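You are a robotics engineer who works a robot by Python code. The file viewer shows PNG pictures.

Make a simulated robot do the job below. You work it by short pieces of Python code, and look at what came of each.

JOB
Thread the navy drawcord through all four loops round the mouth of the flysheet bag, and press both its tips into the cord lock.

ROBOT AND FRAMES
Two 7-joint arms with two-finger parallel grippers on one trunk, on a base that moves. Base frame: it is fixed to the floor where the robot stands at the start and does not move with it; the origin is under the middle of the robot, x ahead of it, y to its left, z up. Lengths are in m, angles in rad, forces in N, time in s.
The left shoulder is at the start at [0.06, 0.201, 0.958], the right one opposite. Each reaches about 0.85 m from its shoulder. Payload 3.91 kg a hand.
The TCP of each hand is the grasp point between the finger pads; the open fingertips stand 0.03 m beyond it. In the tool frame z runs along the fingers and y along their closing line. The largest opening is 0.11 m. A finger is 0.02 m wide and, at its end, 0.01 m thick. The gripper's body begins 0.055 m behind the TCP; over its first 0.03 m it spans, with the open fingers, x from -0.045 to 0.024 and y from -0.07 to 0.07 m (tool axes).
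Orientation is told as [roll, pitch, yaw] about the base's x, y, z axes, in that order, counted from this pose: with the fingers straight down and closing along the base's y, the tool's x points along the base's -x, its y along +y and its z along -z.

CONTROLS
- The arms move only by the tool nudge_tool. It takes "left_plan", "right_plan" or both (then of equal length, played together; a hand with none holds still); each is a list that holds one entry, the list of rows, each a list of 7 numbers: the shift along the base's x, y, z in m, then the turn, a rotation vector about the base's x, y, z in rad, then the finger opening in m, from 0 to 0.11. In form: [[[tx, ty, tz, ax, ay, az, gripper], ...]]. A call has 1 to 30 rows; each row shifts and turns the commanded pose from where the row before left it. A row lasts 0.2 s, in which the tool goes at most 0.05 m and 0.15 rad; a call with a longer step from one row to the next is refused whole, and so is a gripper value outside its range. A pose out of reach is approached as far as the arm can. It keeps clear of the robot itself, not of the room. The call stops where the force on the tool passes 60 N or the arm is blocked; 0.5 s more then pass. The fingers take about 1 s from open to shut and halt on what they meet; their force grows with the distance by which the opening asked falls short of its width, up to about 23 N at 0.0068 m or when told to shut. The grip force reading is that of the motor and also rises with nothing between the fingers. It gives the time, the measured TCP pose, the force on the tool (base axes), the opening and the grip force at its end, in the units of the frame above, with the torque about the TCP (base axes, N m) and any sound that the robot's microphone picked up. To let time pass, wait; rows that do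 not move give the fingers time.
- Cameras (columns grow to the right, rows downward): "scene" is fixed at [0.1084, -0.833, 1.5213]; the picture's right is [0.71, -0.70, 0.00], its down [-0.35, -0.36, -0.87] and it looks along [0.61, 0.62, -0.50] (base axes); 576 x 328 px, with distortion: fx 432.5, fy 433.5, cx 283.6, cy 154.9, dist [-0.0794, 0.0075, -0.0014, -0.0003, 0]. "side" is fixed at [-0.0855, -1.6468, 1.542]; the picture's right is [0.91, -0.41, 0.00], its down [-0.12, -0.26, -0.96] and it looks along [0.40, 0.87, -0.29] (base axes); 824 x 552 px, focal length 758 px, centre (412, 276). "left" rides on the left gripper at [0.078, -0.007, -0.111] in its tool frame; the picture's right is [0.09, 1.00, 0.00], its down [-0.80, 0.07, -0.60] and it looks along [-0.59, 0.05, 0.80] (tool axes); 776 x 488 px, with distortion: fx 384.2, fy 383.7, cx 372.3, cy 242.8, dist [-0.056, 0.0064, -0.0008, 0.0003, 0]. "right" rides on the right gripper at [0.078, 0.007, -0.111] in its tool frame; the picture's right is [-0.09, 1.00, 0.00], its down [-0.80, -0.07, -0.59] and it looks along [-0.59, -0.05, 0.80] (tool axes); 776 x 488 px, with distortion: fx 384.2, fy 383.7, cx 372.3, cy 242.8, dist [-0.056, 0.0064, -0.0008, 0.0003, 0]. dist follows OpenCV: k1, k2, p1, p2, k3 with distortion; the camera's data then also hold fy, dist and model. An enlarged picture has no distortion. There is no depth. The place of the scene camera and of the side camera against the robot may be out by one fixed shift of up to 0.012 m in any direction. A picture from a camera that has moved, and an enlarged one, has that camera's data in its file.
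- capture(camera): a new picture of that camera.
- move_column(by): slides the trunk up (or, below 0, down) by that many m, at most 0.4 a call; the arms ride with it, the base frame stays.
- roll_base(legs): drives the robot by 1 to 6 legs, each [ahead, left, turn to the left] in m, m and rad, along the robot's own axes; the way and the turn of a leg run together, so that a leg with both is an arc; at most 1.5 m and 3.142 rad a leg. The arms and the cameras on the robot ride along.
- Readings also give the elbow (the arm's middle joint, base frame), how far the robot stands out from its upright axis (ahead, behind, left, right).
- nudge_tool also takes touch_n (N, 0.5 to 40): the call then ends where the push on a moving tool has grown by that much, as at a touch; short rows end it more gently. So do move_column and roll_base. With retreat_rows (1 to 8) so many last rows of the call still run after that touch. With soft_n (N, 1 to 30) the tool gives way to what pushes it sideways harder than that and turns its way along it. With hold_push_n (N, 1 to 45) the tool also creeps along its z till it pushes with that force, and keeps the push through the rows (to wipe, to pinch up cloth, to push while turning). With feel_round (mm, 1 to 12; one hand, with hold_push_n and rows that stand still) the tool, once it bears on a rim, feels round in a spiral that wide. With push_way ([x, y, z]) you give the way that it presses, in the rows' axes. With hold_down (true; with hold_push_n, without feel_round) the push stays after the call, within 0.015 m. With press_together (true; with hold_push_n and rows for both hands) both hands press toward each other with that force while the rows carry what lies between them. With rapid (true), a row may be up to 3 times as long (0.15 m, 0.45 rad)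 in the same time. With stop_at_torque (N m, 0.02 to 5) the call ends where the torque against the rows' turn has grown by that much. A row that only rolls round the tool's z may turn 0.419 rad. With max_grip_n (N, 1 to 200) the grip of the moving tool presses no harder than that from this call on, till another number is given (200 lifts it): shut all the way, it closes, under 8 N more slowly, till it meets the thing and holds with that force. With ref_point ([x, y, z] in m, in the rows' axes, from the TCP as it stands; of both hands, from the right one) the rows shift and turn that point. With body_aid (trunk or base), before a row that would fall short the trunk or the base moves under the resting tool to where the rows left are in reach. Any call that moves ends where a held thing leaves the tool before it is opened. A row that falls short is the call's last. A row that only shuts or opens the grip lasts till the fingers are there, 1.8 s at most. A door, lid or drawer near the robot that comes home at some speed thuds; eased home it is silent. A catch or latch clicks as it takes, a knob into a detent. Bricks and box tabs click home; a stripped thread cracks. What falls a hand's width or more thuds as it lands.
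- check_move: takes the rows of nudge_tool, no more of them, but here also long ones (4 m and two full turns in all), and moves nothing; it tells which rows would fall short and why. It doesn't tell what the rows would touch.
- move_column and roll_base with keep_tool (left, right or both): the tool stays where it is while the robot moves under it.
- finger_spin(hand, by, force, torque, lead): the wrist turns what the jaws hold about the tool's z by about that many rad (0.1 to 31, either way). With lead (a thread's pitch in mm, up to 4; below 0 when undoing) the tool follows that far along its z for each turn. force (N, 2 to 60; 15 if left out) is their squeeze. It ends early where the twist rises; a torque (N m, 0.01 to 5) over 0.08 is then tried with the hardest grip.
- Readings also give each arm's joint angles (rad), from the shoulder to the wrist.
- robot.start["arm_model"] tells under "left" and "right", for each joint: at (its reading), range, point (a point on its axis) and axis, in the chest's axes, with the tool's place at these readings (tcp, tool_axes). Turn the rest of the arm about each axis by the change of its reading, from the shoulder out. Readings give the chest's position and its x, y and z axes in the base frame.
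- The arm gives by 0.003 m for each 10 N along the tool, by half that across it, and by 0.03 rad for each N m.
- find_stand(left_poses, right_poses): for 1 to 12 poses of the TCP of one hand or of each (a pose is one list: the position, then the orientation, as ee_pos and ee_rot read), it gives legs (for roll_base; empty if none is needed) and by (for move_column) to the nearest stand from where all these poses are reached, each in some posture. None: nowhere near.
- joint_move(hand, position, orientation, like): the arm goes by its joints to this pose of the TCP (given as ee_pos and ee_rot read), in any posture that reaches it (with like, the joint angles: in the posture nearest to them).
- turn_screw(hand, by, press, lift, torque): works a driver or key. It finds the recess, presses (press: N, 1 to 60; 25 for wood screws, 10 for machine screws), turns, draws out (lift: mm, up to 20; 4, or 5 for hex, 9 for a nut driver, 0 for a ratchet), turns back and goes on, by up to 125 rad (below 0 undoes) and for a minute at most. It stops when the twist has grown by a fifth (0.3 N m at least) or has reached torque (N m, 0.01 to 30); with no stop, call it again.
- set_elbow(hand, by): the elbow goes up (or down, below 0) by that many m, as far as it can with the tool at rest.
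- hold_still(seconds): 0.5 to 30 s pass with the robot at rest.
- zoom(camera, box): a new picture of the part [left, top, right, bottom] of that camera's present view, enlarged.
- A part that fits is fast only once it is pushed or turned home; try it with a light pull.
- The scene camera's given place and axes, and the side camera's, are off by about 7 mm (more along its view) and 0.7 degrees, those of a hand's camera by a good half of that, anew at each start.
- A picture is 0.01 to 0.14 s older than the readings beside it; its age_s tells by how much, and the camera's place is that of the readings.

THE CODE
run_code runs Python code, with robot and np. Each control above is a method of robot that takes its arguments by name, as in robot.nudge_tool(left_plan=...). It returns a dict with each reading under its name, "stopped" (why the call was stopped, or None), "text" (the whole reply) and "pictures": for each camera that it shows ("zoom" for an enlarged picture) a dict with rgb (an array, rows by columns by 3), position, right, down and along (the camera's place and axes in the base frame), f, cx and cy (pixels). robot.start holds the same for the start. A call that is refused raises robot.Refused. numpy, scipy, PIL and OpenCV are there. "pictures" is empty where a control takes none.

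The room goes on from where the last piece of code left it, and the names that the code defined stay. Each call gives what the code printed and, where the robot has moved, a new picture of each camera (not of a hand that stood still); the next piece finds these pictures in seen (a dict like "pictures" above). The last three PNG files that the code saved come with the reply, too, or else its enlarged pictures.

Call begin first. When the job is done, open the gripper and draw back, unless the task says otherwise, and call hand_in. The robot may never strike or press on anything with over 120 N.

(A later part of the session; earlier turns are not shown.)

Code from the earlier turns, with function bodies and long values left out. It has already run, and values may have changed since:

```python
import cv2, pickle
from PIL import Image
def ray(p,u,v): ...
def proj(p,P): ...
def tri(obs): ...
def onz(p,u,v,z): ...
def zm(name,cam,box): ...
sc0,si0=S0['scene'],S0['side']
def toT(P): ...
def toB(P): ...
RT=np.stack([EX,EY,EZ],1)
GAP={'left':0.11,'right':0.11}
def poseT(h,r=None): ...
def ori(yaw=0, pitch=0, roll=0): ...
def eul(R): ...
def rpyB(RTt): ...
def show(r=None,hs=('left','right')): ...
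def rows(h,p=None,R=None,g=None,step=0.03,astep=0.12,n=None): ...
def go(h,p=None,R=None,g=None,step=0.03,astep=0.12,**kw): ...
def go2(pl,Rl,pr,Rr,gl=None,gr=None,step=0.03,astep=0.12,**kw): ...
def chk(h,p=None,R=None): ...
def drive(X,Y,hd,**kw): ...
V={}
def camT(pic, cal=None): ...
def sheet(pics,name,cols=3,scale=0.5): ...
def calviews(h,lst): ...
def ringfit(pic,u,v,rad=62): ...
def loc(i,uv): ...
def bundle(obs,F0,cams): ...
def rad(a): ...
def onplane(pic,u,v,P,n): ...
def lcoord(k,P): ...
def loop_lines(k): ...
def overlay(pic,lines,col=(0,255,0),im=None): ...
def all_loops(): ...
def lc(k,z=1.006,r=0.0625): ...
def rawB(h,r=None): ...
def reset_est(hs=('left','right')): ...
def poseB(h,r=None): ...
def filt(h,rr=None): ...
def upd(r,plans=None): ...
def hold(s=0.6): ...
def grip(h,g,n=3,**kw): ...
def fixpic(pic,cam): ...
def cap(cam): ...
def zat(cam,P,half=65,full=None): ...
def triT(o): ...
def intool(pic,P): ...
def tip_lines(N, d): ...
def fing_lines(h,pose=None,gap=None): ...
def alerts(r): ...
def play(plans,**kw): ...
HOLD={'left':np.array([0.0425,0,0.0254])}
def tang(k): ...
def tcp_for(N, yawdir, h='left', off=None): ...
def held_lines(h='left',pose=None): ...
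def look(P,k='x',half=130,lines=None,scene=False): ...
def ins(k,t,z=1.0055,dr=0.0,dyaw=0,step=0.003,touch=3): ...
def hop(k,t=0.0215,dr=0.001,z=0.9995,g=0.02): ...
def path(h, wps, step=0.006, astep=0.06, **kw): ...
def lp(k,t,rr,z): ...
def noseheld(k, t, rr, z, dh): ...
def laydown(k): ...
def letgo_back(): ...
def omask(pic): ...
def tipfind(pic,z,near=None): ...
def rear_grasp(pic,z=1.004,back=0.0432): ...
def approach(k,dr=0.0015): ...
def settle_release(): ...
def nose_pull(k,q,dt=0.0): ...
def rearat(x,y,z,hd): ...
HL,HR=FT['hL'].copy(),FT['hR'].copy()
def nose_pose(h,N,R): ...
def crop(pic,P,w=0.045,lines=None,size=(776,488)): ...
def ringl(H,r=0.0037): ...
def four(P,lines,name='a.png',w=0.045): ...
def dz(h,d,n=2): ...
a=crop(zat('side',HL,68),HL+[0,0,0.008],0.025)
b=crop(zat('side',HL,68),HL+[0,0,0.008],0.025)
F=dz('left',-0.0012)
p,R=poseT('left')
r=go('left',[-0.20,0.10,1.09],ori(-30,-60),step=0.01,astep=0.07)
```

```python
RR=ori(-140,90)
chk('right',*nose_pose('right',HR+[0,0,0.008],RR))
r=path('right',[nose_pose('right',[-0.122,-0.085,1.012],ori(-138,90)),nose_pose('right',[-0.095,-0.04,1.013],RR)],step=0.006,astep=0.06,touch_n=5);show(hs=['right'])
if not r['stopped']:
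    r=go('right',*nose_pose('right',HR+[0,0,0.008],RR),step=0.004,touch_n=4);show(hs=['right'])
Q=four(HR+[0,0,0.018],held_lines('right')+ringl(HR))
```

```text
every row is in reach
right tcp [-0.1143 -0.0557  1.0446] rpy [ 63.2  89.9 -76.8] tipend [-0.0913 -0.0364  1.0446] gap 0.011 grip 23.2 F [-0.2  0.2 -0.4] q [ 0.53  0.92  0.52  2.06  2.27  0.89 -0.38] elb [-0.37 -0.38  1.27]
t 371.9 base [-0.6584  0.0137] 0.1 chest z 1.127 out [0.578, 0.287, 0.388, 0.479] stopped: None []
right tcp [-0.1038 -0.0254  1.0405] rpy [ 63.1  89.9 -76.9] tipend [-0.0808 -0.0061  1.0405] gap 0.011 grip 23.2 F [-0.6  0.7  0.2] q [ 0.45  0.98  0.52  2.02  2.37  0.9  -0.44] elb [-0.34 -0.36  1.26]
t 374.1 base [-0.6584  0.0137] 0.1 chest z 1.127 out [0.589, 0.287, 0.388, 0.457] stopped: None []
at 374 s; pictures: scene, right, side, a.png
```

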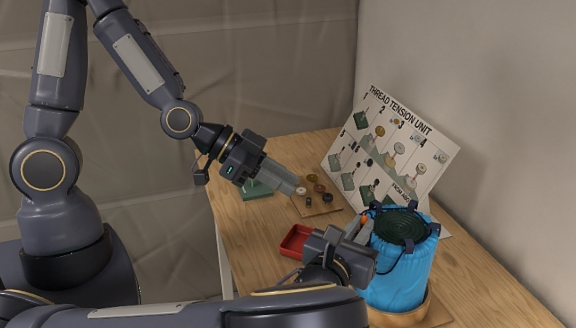

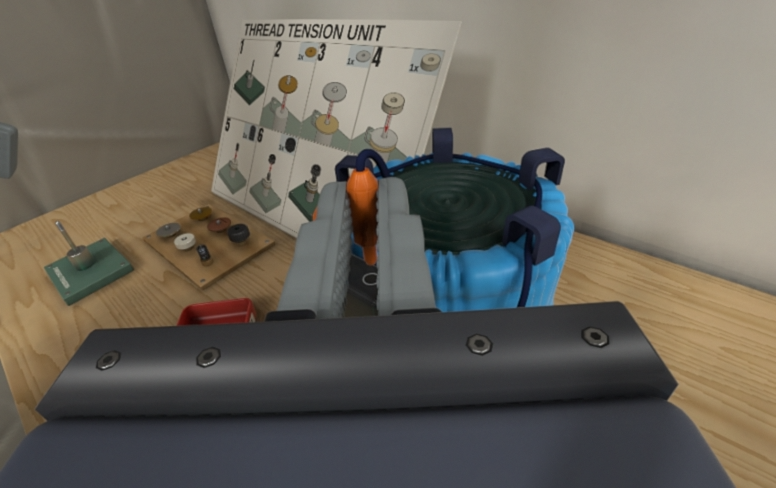

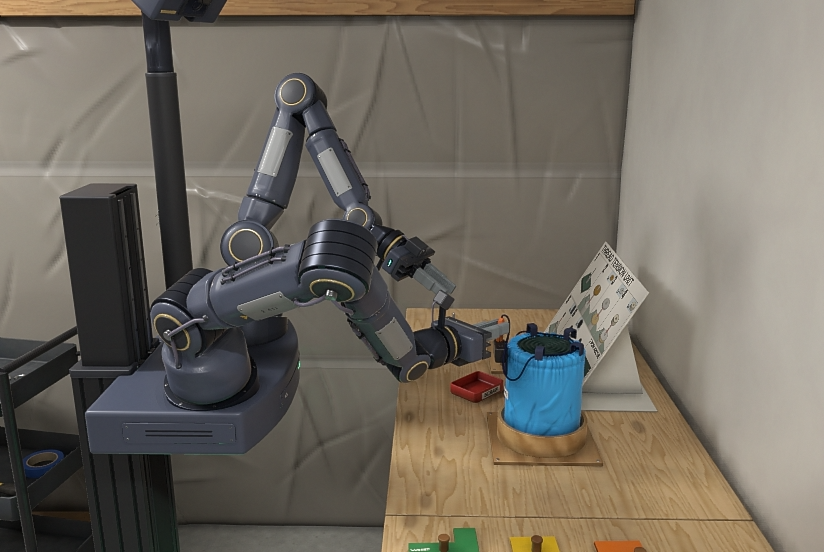

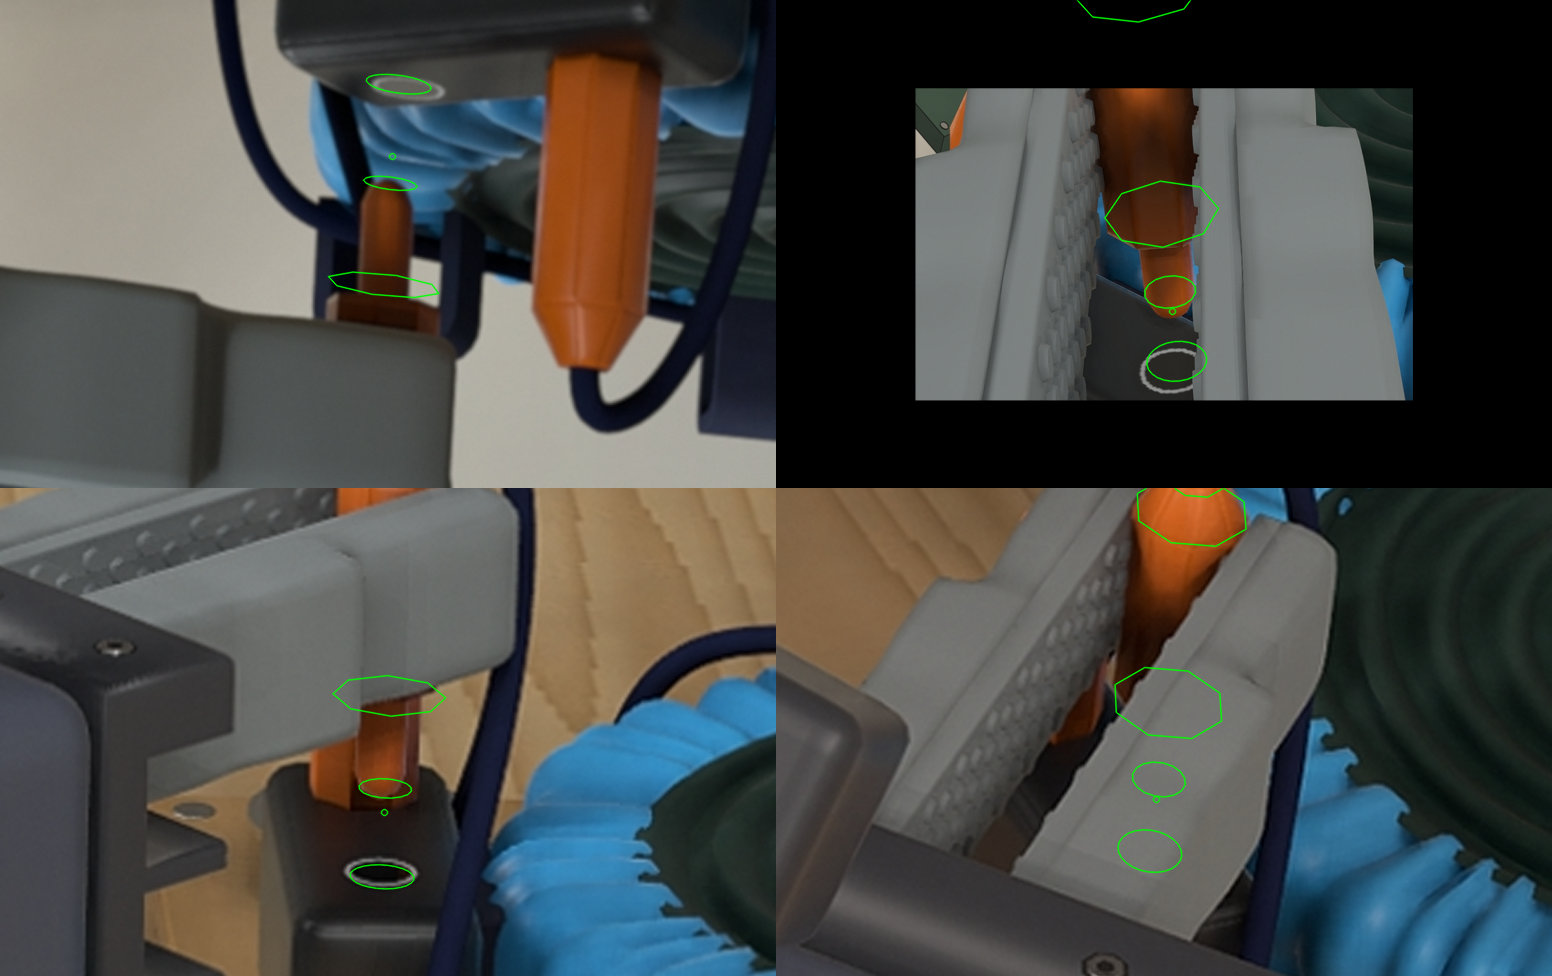

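```python
HOLD['right']=np.array([-0.0287,0,0.0237])
r=go('right',*nose_pose('right',HR+[0.0001,0.0003,0.004],RR),step=0.001,touch_n=4);show(hs=['right'])
out={}
for cam,half in (('left',110),('right',110),('side',68),('scene',48)):
    out[cam]=crop(zat(cam,HR+[0,0,0.025],half),HR+[0,0,0.025],0.055)
sheet([overlay(p,held_lines('right')+ringl(HR)) for p in out.values()],'a.png',2,1.0)
```

```text
right tcp [-0.103  -0.0242  1.0337] rpy [-69.1  89.9 150.9] tipend [-0.08   -0.0049  1.0337] gap 0.011 grip 22.4 F [ 0.9 -0.  -0.4] q [ 0.44  1.    0.51  2.01  2.36  0.91 -0.44] elb [-0.34 -0.36  1.26]
t 376.0 base [-0.6584  0.0137] 0.1 chest z 1.127 out [0.589, 0.287, 0.388, 0.456] stopped: None []
at 376 s; pictures: scene, right, side, a.png
```

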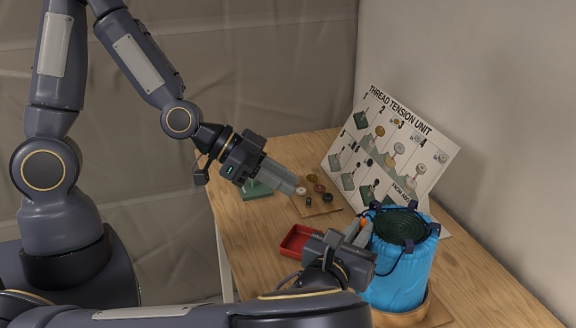

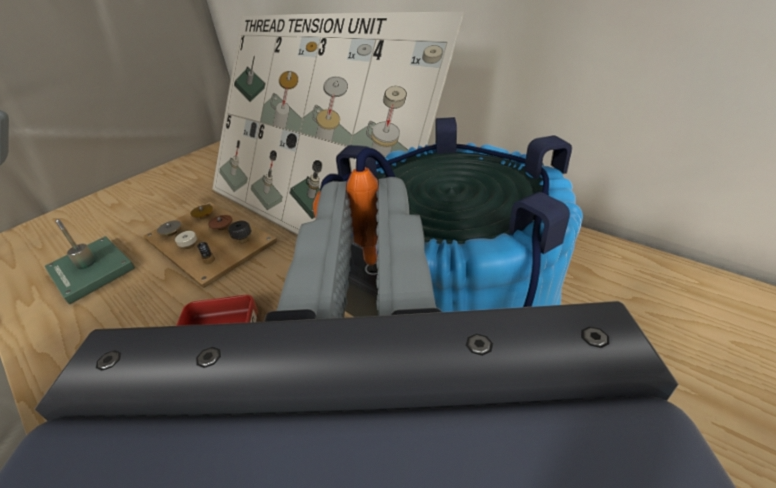

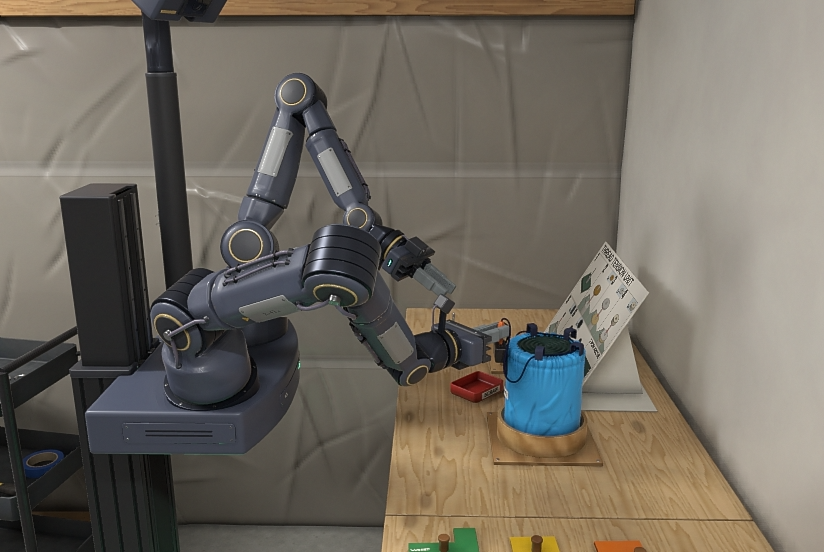

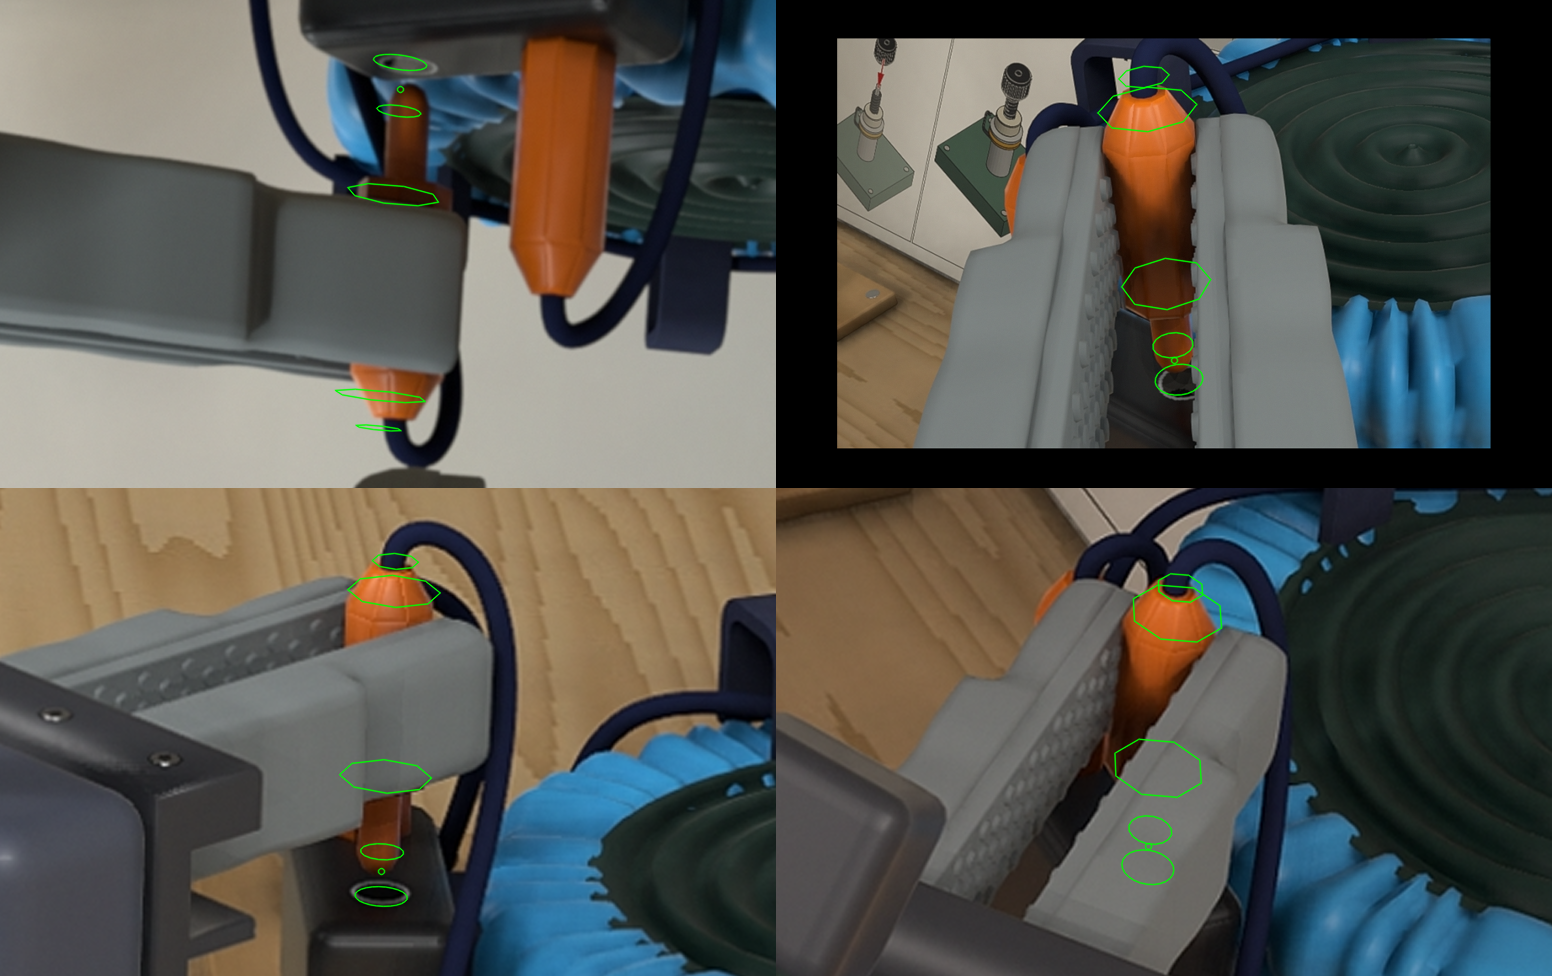

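```python
p,R=poseT('right')
r=go('right',p+[0.0003,-0.0003,-0.002],step=0.001,touch_n=5)
p,R=poseT('right')
r=go('right',p+[0,0,-0.015],step=0.001,touch_n=5);show(hs=['right'])
p,R=poseT('right');print('nose depth',HL[2]-(p+R@HOLD['right'])[2],r['right_moment'])
Q=four(HR+[0,0,0.012],[])
```

```text
STOPPED stopped in row 13 (right hand): the force on the tool changed by as much as was asked; the commanded pose now lies on the row's line, as far along as the tool got
right tcp [-0.1023 -0.0249  1.0223] rpy [-99.4  89.7 120.6] tipend [-0.0793 -0.0056  1.0223] gap 0.011 grip 23.0 F [-0.6 -0.4 -0.7] q [ 0.45  1.04  0.5   1.99  2.34  0.93 -0.45] elb [-0.34 -0.36  1.24]
t 380.0 base [-0.6584  0.0137] 0.1 chest z 1.1269 out [0.589, 0.287, 0.388, 0.457] stopped: stopped in row 13 (right hand): the force on the tool changed by as much as was asked; the commanded pose now lies on the row's line, as far along as the tool got []
nose depth 0.007629979332529291 [-0.01, -0.01, -0.05]
at 380 s; pictures: scene, right, side, a.png
```

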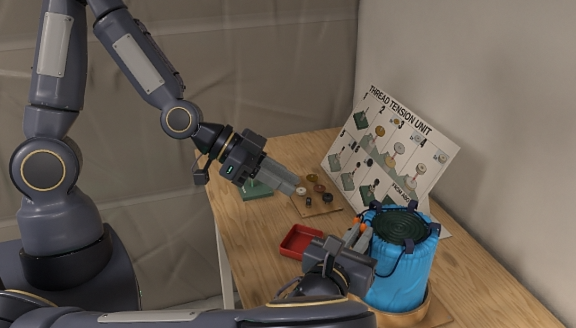

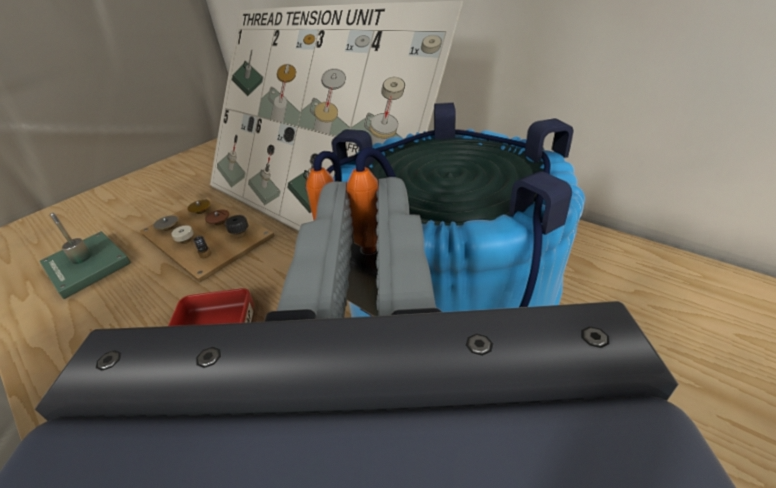

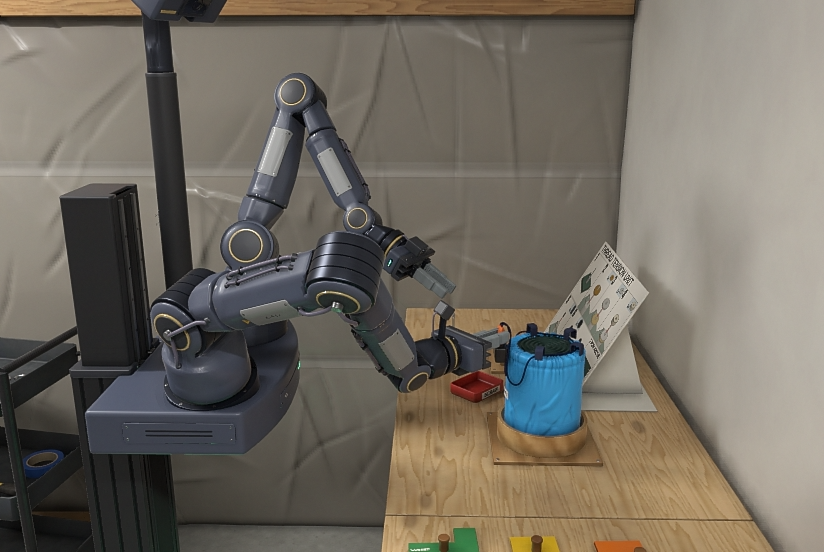

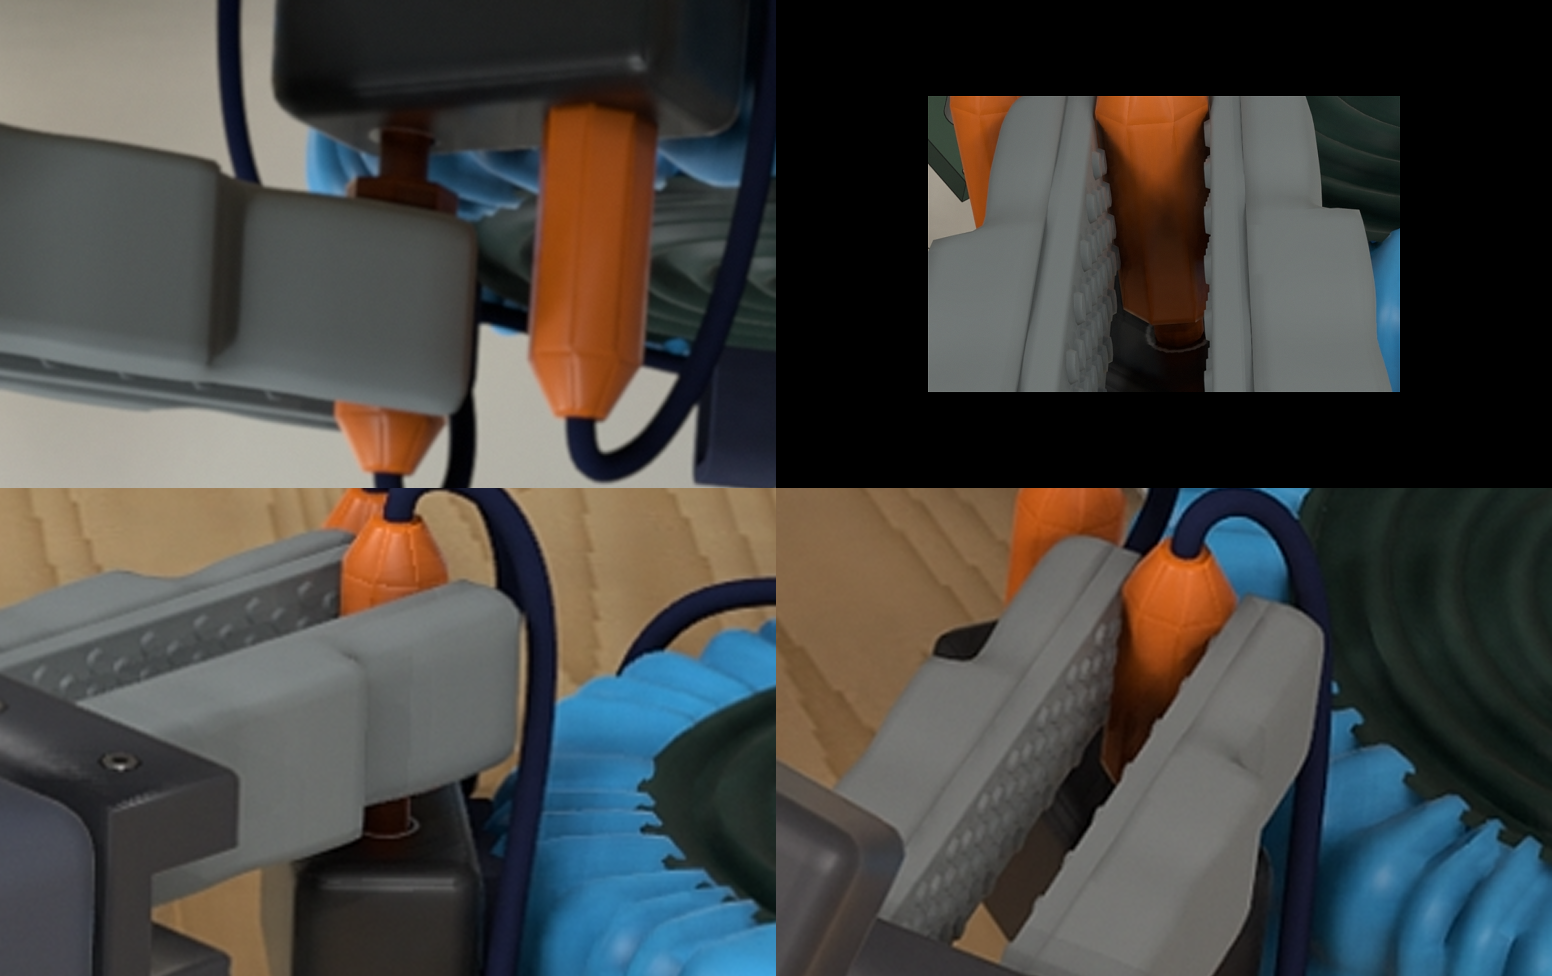

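```python
p,R=poseT('right')
r=go('right',p+[0,0,-0.0095],step=0.0005,touch_n=20);show(hs=['right'])
p,R=poseT('right');print('nose depth',HL[2]-(p+R@HOLD['right'])[2],r['right_moment'])
Q=four(HR+[0,0,0.012],[])
```

```text
>> heard: snap
right tcp [-0.1036 -0.0249  1.0158] rpy [-160.9   89.2   59.3] tipend [-0.0807 -0.0055  1.0162] gap 0.011 grip 22.4 F [-3.6 -2.   8.5] q [ 0.45  1.06  0.49  1.98  2.31  0.94 -0.45] elb [-0.33 -0.36  1.24]
t 384.1 base [-0.6584  0.0137] 0.1 chest z 1.1288 out [0.589, 0.287, 0.388, 0.457] stopped: None [('heard', 'snap')]
nose depth 0.013818446652663963 [0.01, -0.12, 0.0]
at 384 s; pictures: scene, right, side, a.png
```

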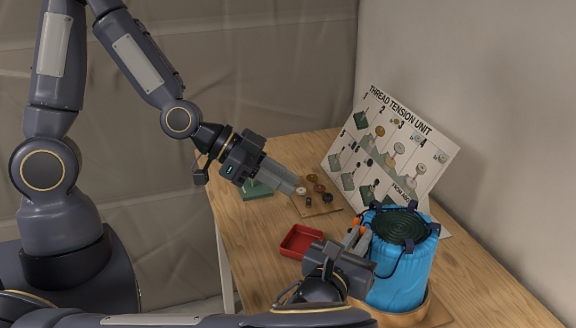

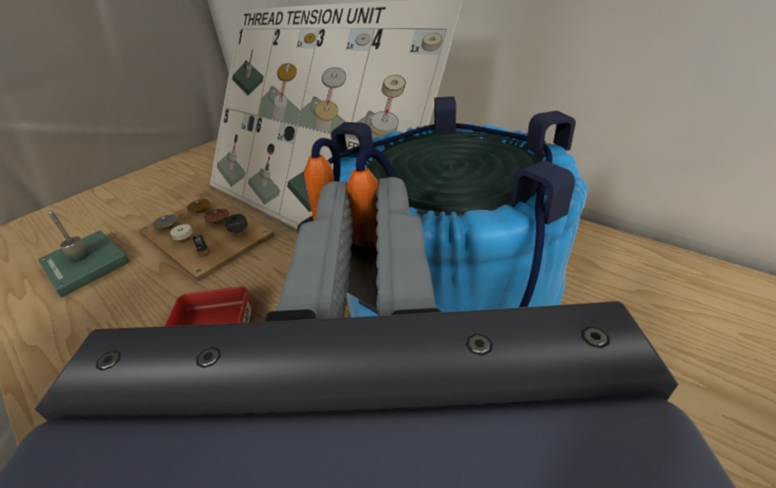

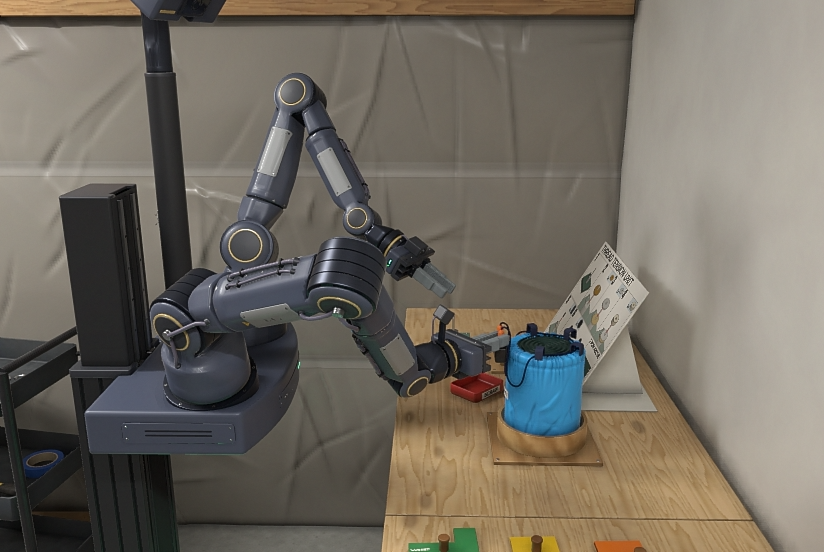

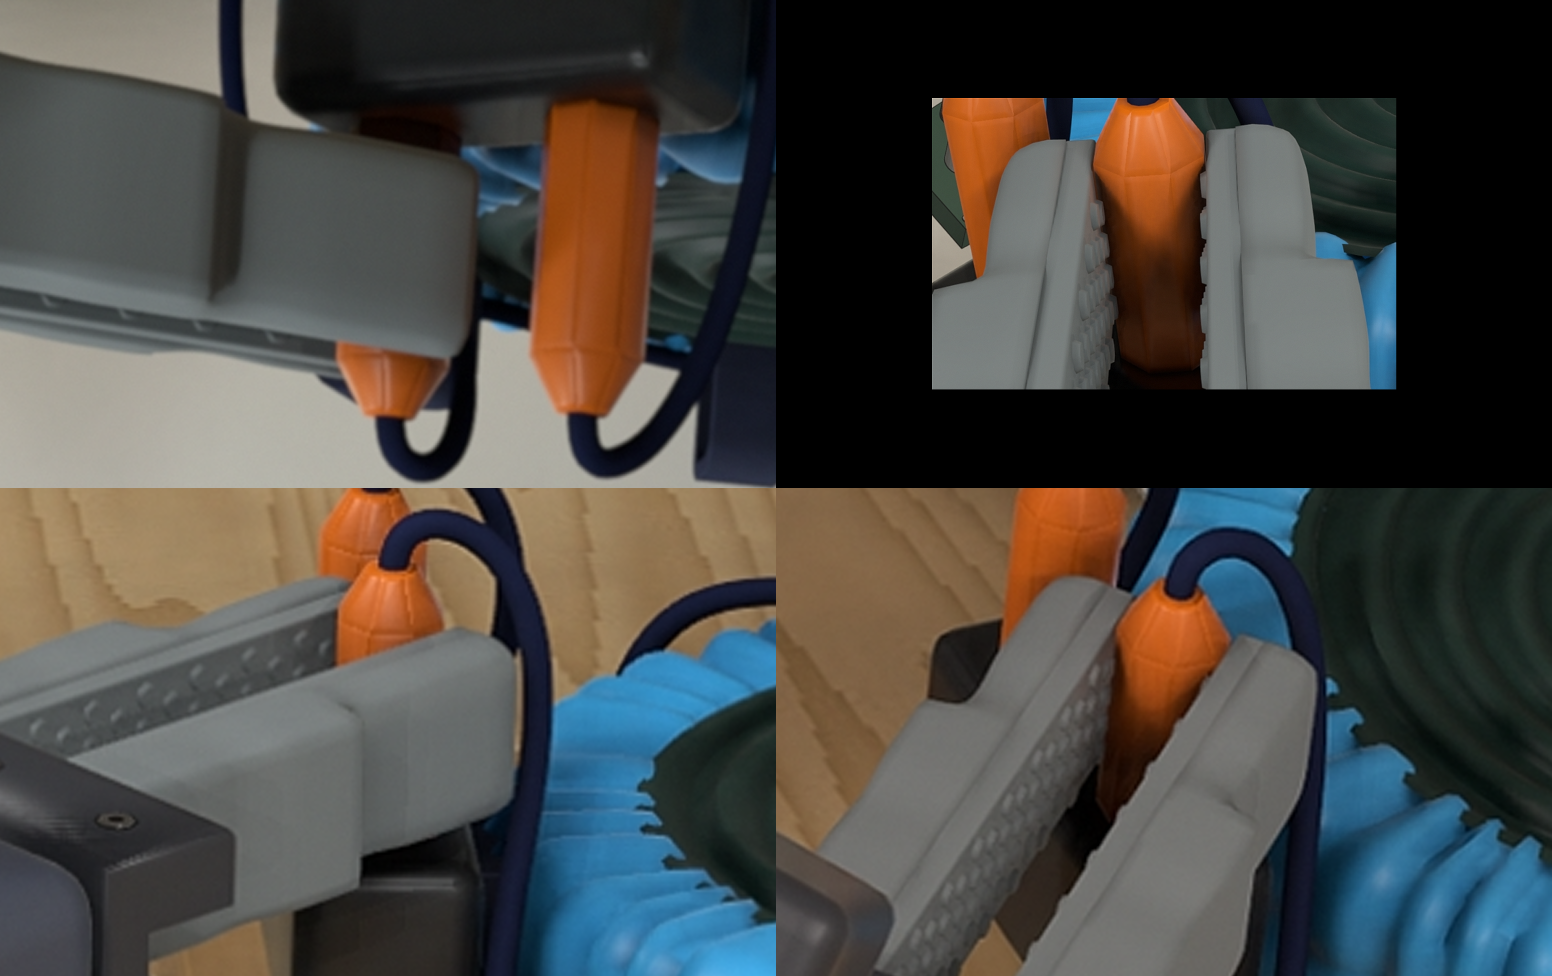

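```python
F=dz('right',-0.001)
F=dz('right',0.0032,4)
for i in range(8):
    if F[2]<-1.8: break
    F=dz('right',0.0006)
a=crop(zat('left',HR,110),HR+[0,0.013,0.015],0.04)
F=dz('right',-0.0012)
r=grip('right',0.017,4);reset_est(['right'])
p,R=poseT('right')
r=go('right',p-0.03*R[:,2]+[0,0,0.002],step=0.004,touch_n=4);show(hs=['right'])
b=crop(zat('left',HR,110),HR+[0,0.013,0.015],0.04)
sheet([a,b],'a.png',2,1.0)
```

```text
dz -0.001 z 1.0157 F [-3.4 -3.5 11.4]
dz 0.0032 z 1.0159 F [ 0.2 -0.7  2.4]
dz 0.0006 z 1.0159 F [-0.3  0.2  3. ]
dz 0.0006 z 1.016 F [-0.6 -0.5  0.7]
dz 0.0006 z 1.016 F [-0.9 -0.1 -1.4]
dz 0.0006 z 1.0161 F [ 0.7 -0.3 -5.1]
dz -0.0012 z 1.0161 F [-1.4 -0.7 -0.9]
right tcp [-0.1259 -0.0437  1.0169] rpy [-82.8  89.6 137.3] tipend [-0.1029 -0.0244  1.0168] gap 0.017 grip 0.0 F [-0.2 -0.2 -1.2] q [ 0.51  1.01  0.47  2.07  2.28  0.97 -0.44] elb [-0.35 -0.37  1.25]
t 395.4 base [-0.6584  0.0137] 0.1 chest z 1.1277 out [0.568, 0.287, 0.388, 0.471] stopped: None []
at 395 s; pictures: scene, right, side, a.png
```

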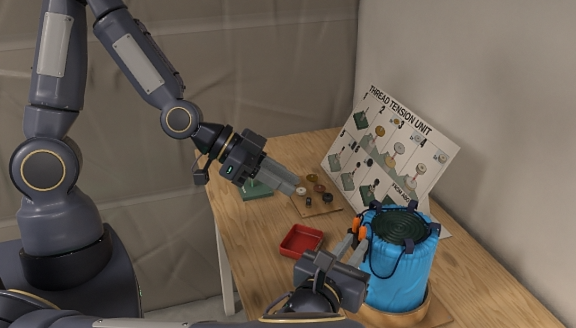

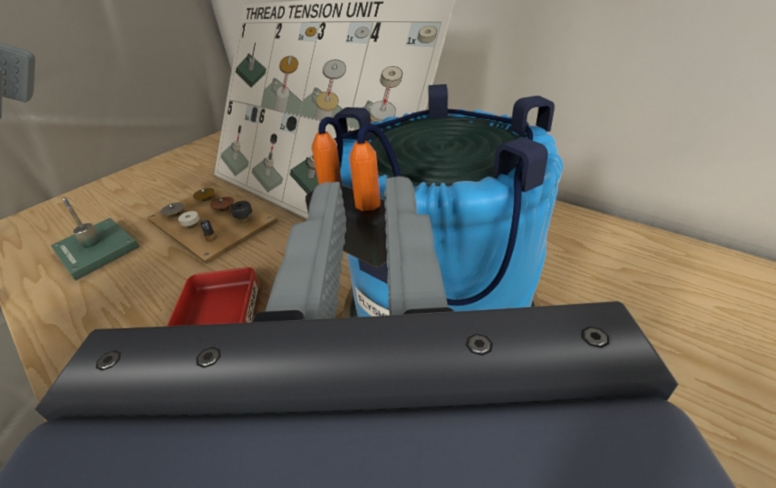

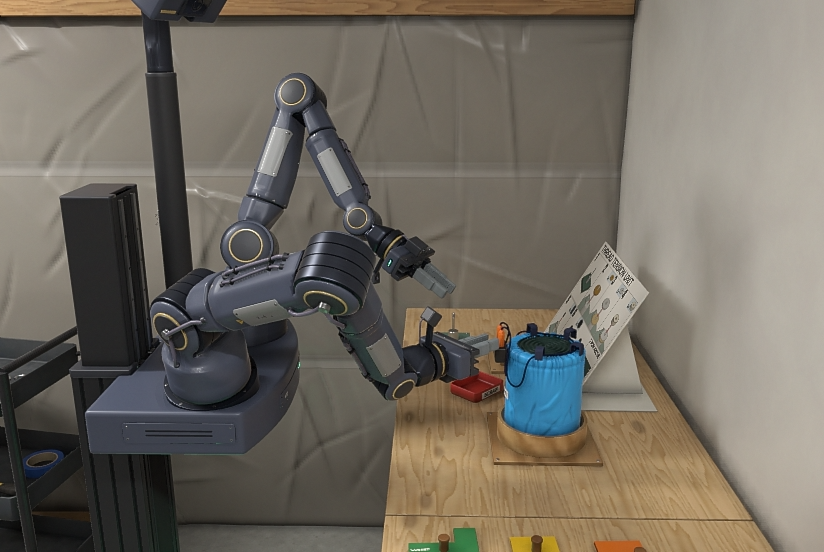

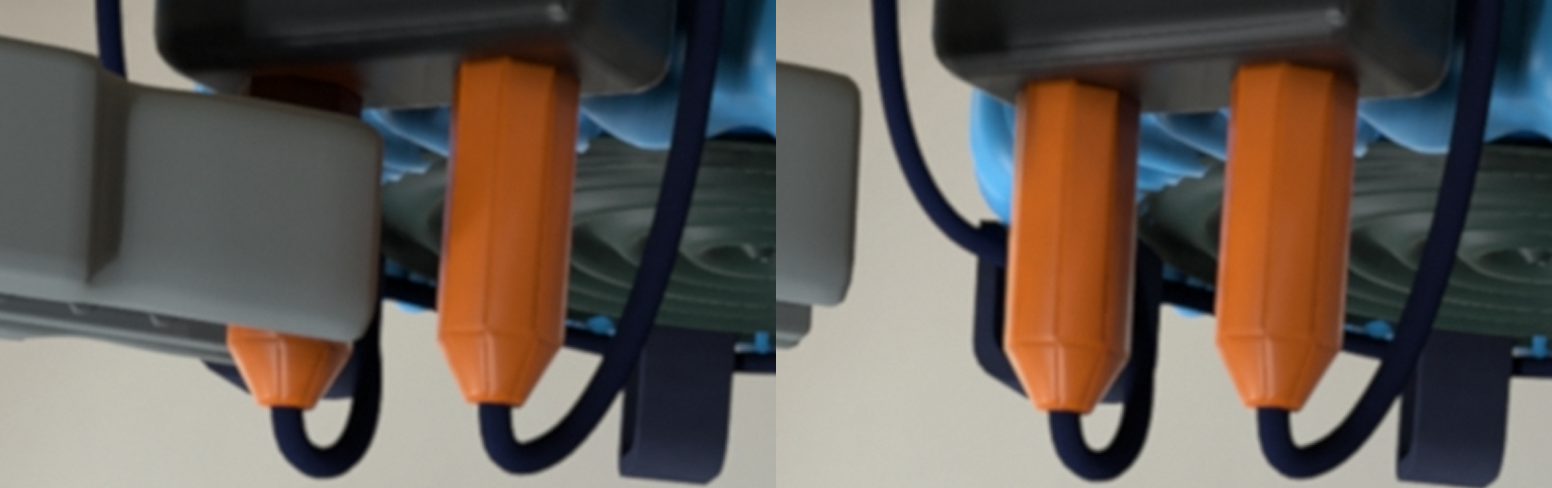

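```python
r=go('right',[-0.17,-0.12,1.06],ori(-125,80),step=0.01,astep=0.07)
r=go('right',[-0.24,-0.24,1.15],ori(-100,20),g=0.08,step=0.012,astep=0.08)
r=go('right',[-0.27,-0.24,1.17],ori(-40,0),step=0.012,astep=0.1);show(hs=['right'])
r=go('left',[-0.13,0.07,1.15],ori(-15,-25),g=0.11,step=0.012,astep=0.08)
r=go('left',[-0.045,0.01,1.13],ori(0,0),step=0.012,astep=0.08);show(hs=['left'])
V['f1']=zat('left',[-0.02,0.003,1.005],200)
V['f2']=zat('scene',[-0.01,0.0,1.0],62)
V['f3']=zat('side',[-0.01,0.0,0.995],68)
```

```text
right tcp [-0.2709 -0.2401  1.1702] rpy [  0.  -0. -40.] tipend [-0.2709 -0.2401  1.1402] gap 0.0797 grip 0.2 F [ 0.1  0.2 -0.8] q [ 0.17  0.08  0.28  1.76 -0.38  1.35  0.91] elb [-0.57 -0.3   1.44]
t 404.2 base [-0.6584  0.0137] 0.1 chest z 1.1277 out [0.496, 0.287, 0.388, 0.389] stopped: None []
left tcp [-0.0454  0.0101  1.1304] rpy [ 0. -0. -0.] tipend [-0.0454  0.0101  1.1004] gap 0.1099 grip 0.1 F [ 0.7 -0.1 -0.6] q [-0.7   1.24 -1.1   0.56  0.66  1.68  0.18] elb [-0.35  0.07  1.3 ]
t 408.8 base [-0.6584  0.0137] 0.1 chest z 1.1281 out [0.659, 0.287, 0.298, 0.39] stopped: None []
at 409 s; pictures: scene, right, left, side, 577_zoom.png, 579_zoom.png, 581_zoom.png
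```

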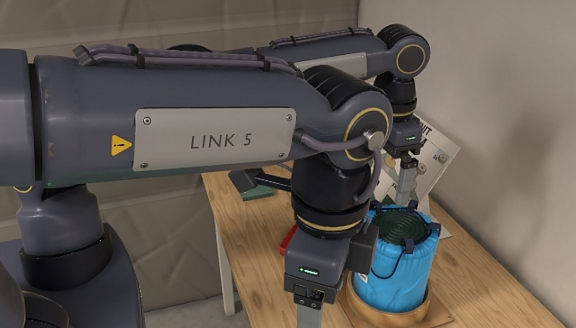

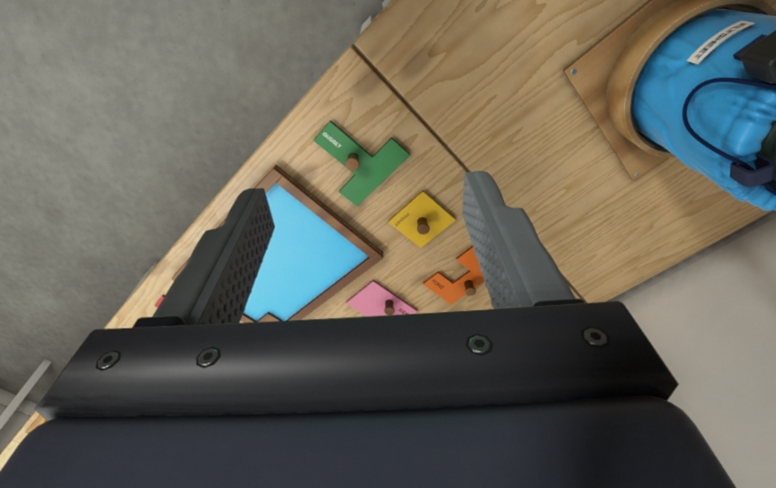

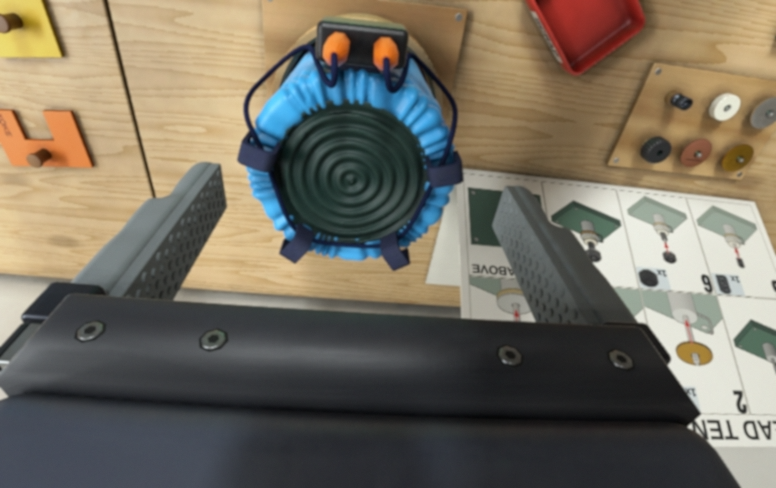

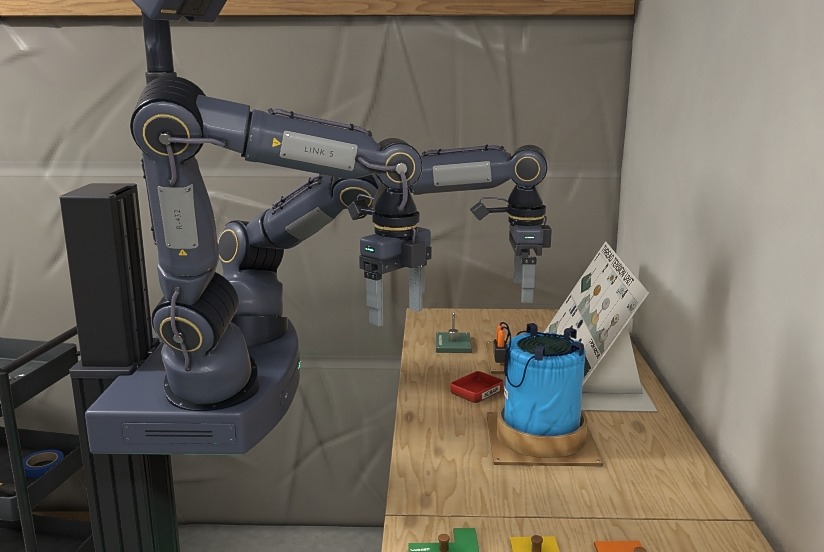

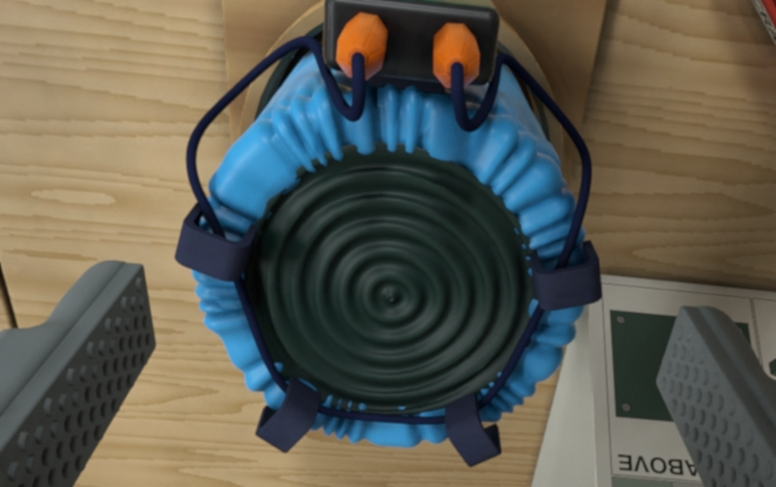

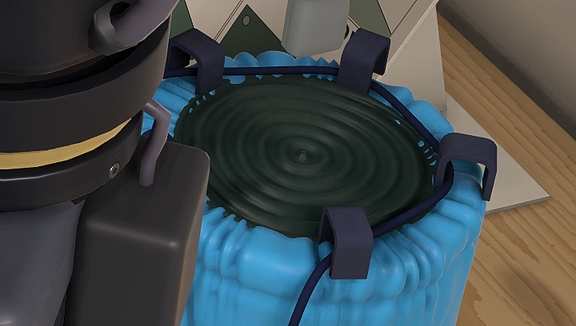

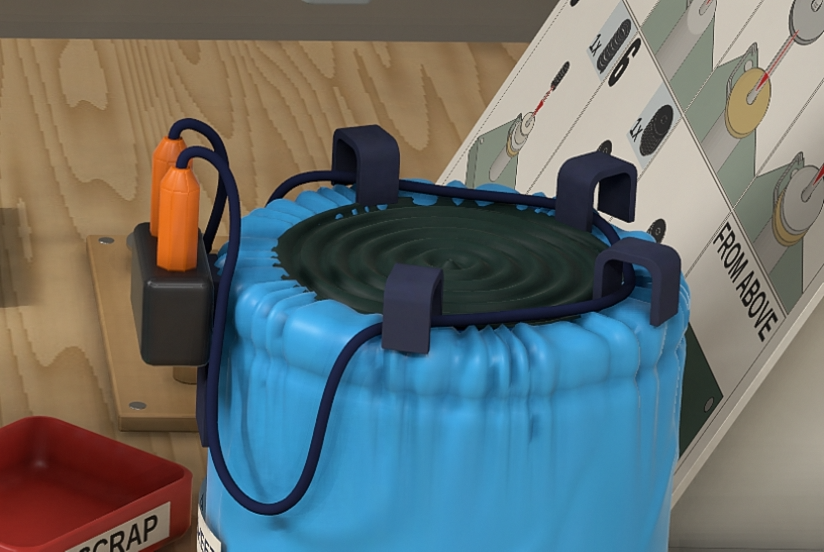

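```python
r=go2([-0.27,0.16,1.2],ori(0),[-0.28,-0.2,1.2],ori(0),gl=0.11,gr=0.11,step=0.02)
r=drive(-0.85,0.05,0);alerts(r)
r=hold(5);alerts(r);show()
a=cap('scene')['rgb'];b=cap('side')['rgb']
top=np.hstack([cv2.resize(x[60:328,170:500],(776,630)) for x in (sc0['rgb'],a)])
bot=np.hstack([cv2.resize(x[230:552,380:740],(776,694)) for x in (si0['rgb'],b)])
Image.fromarray(np.vstack([top,bot])).save('a.png')
Image.fromarray(zat('scene',[-0.02,0.0,1.0],62)['rgb']).save('b.png')
```

```text
left tcp [-0.4579  0.1967  1.2008] rpy [-0.2 -0.1 -0.4] tipend [-0.4579  0.1966  1.1708] gap 0.1099 grip 0.0 F [-0.5  0.8  0. ] q [-1.47  0.66 -1.57  1.69  0.31  1.42 -0.14] elb [-0.77  0.16  1.45]
right tcp [-0.4681 -0.1628  1.2005] rpy [ 0.3  0.1 -0.2] tipend [-0.4681 -0.1626  1.1705] gap 0.11 grip 0.0 F [ 0.4 -0.1  0.2] q [ 0.11  0.07  0.37  1.73 -0.36  1.45  0.33] elb [-0.76 -0.27  1.44]
t 419.0 base [-0.8455  0.057 ] 0.0 chest z 1.1286 out [0.435, 0.287, 0.287, 0.391] stopped: None []
at 419 s; pictures: scene, right, left, side, a.png, b.png
```

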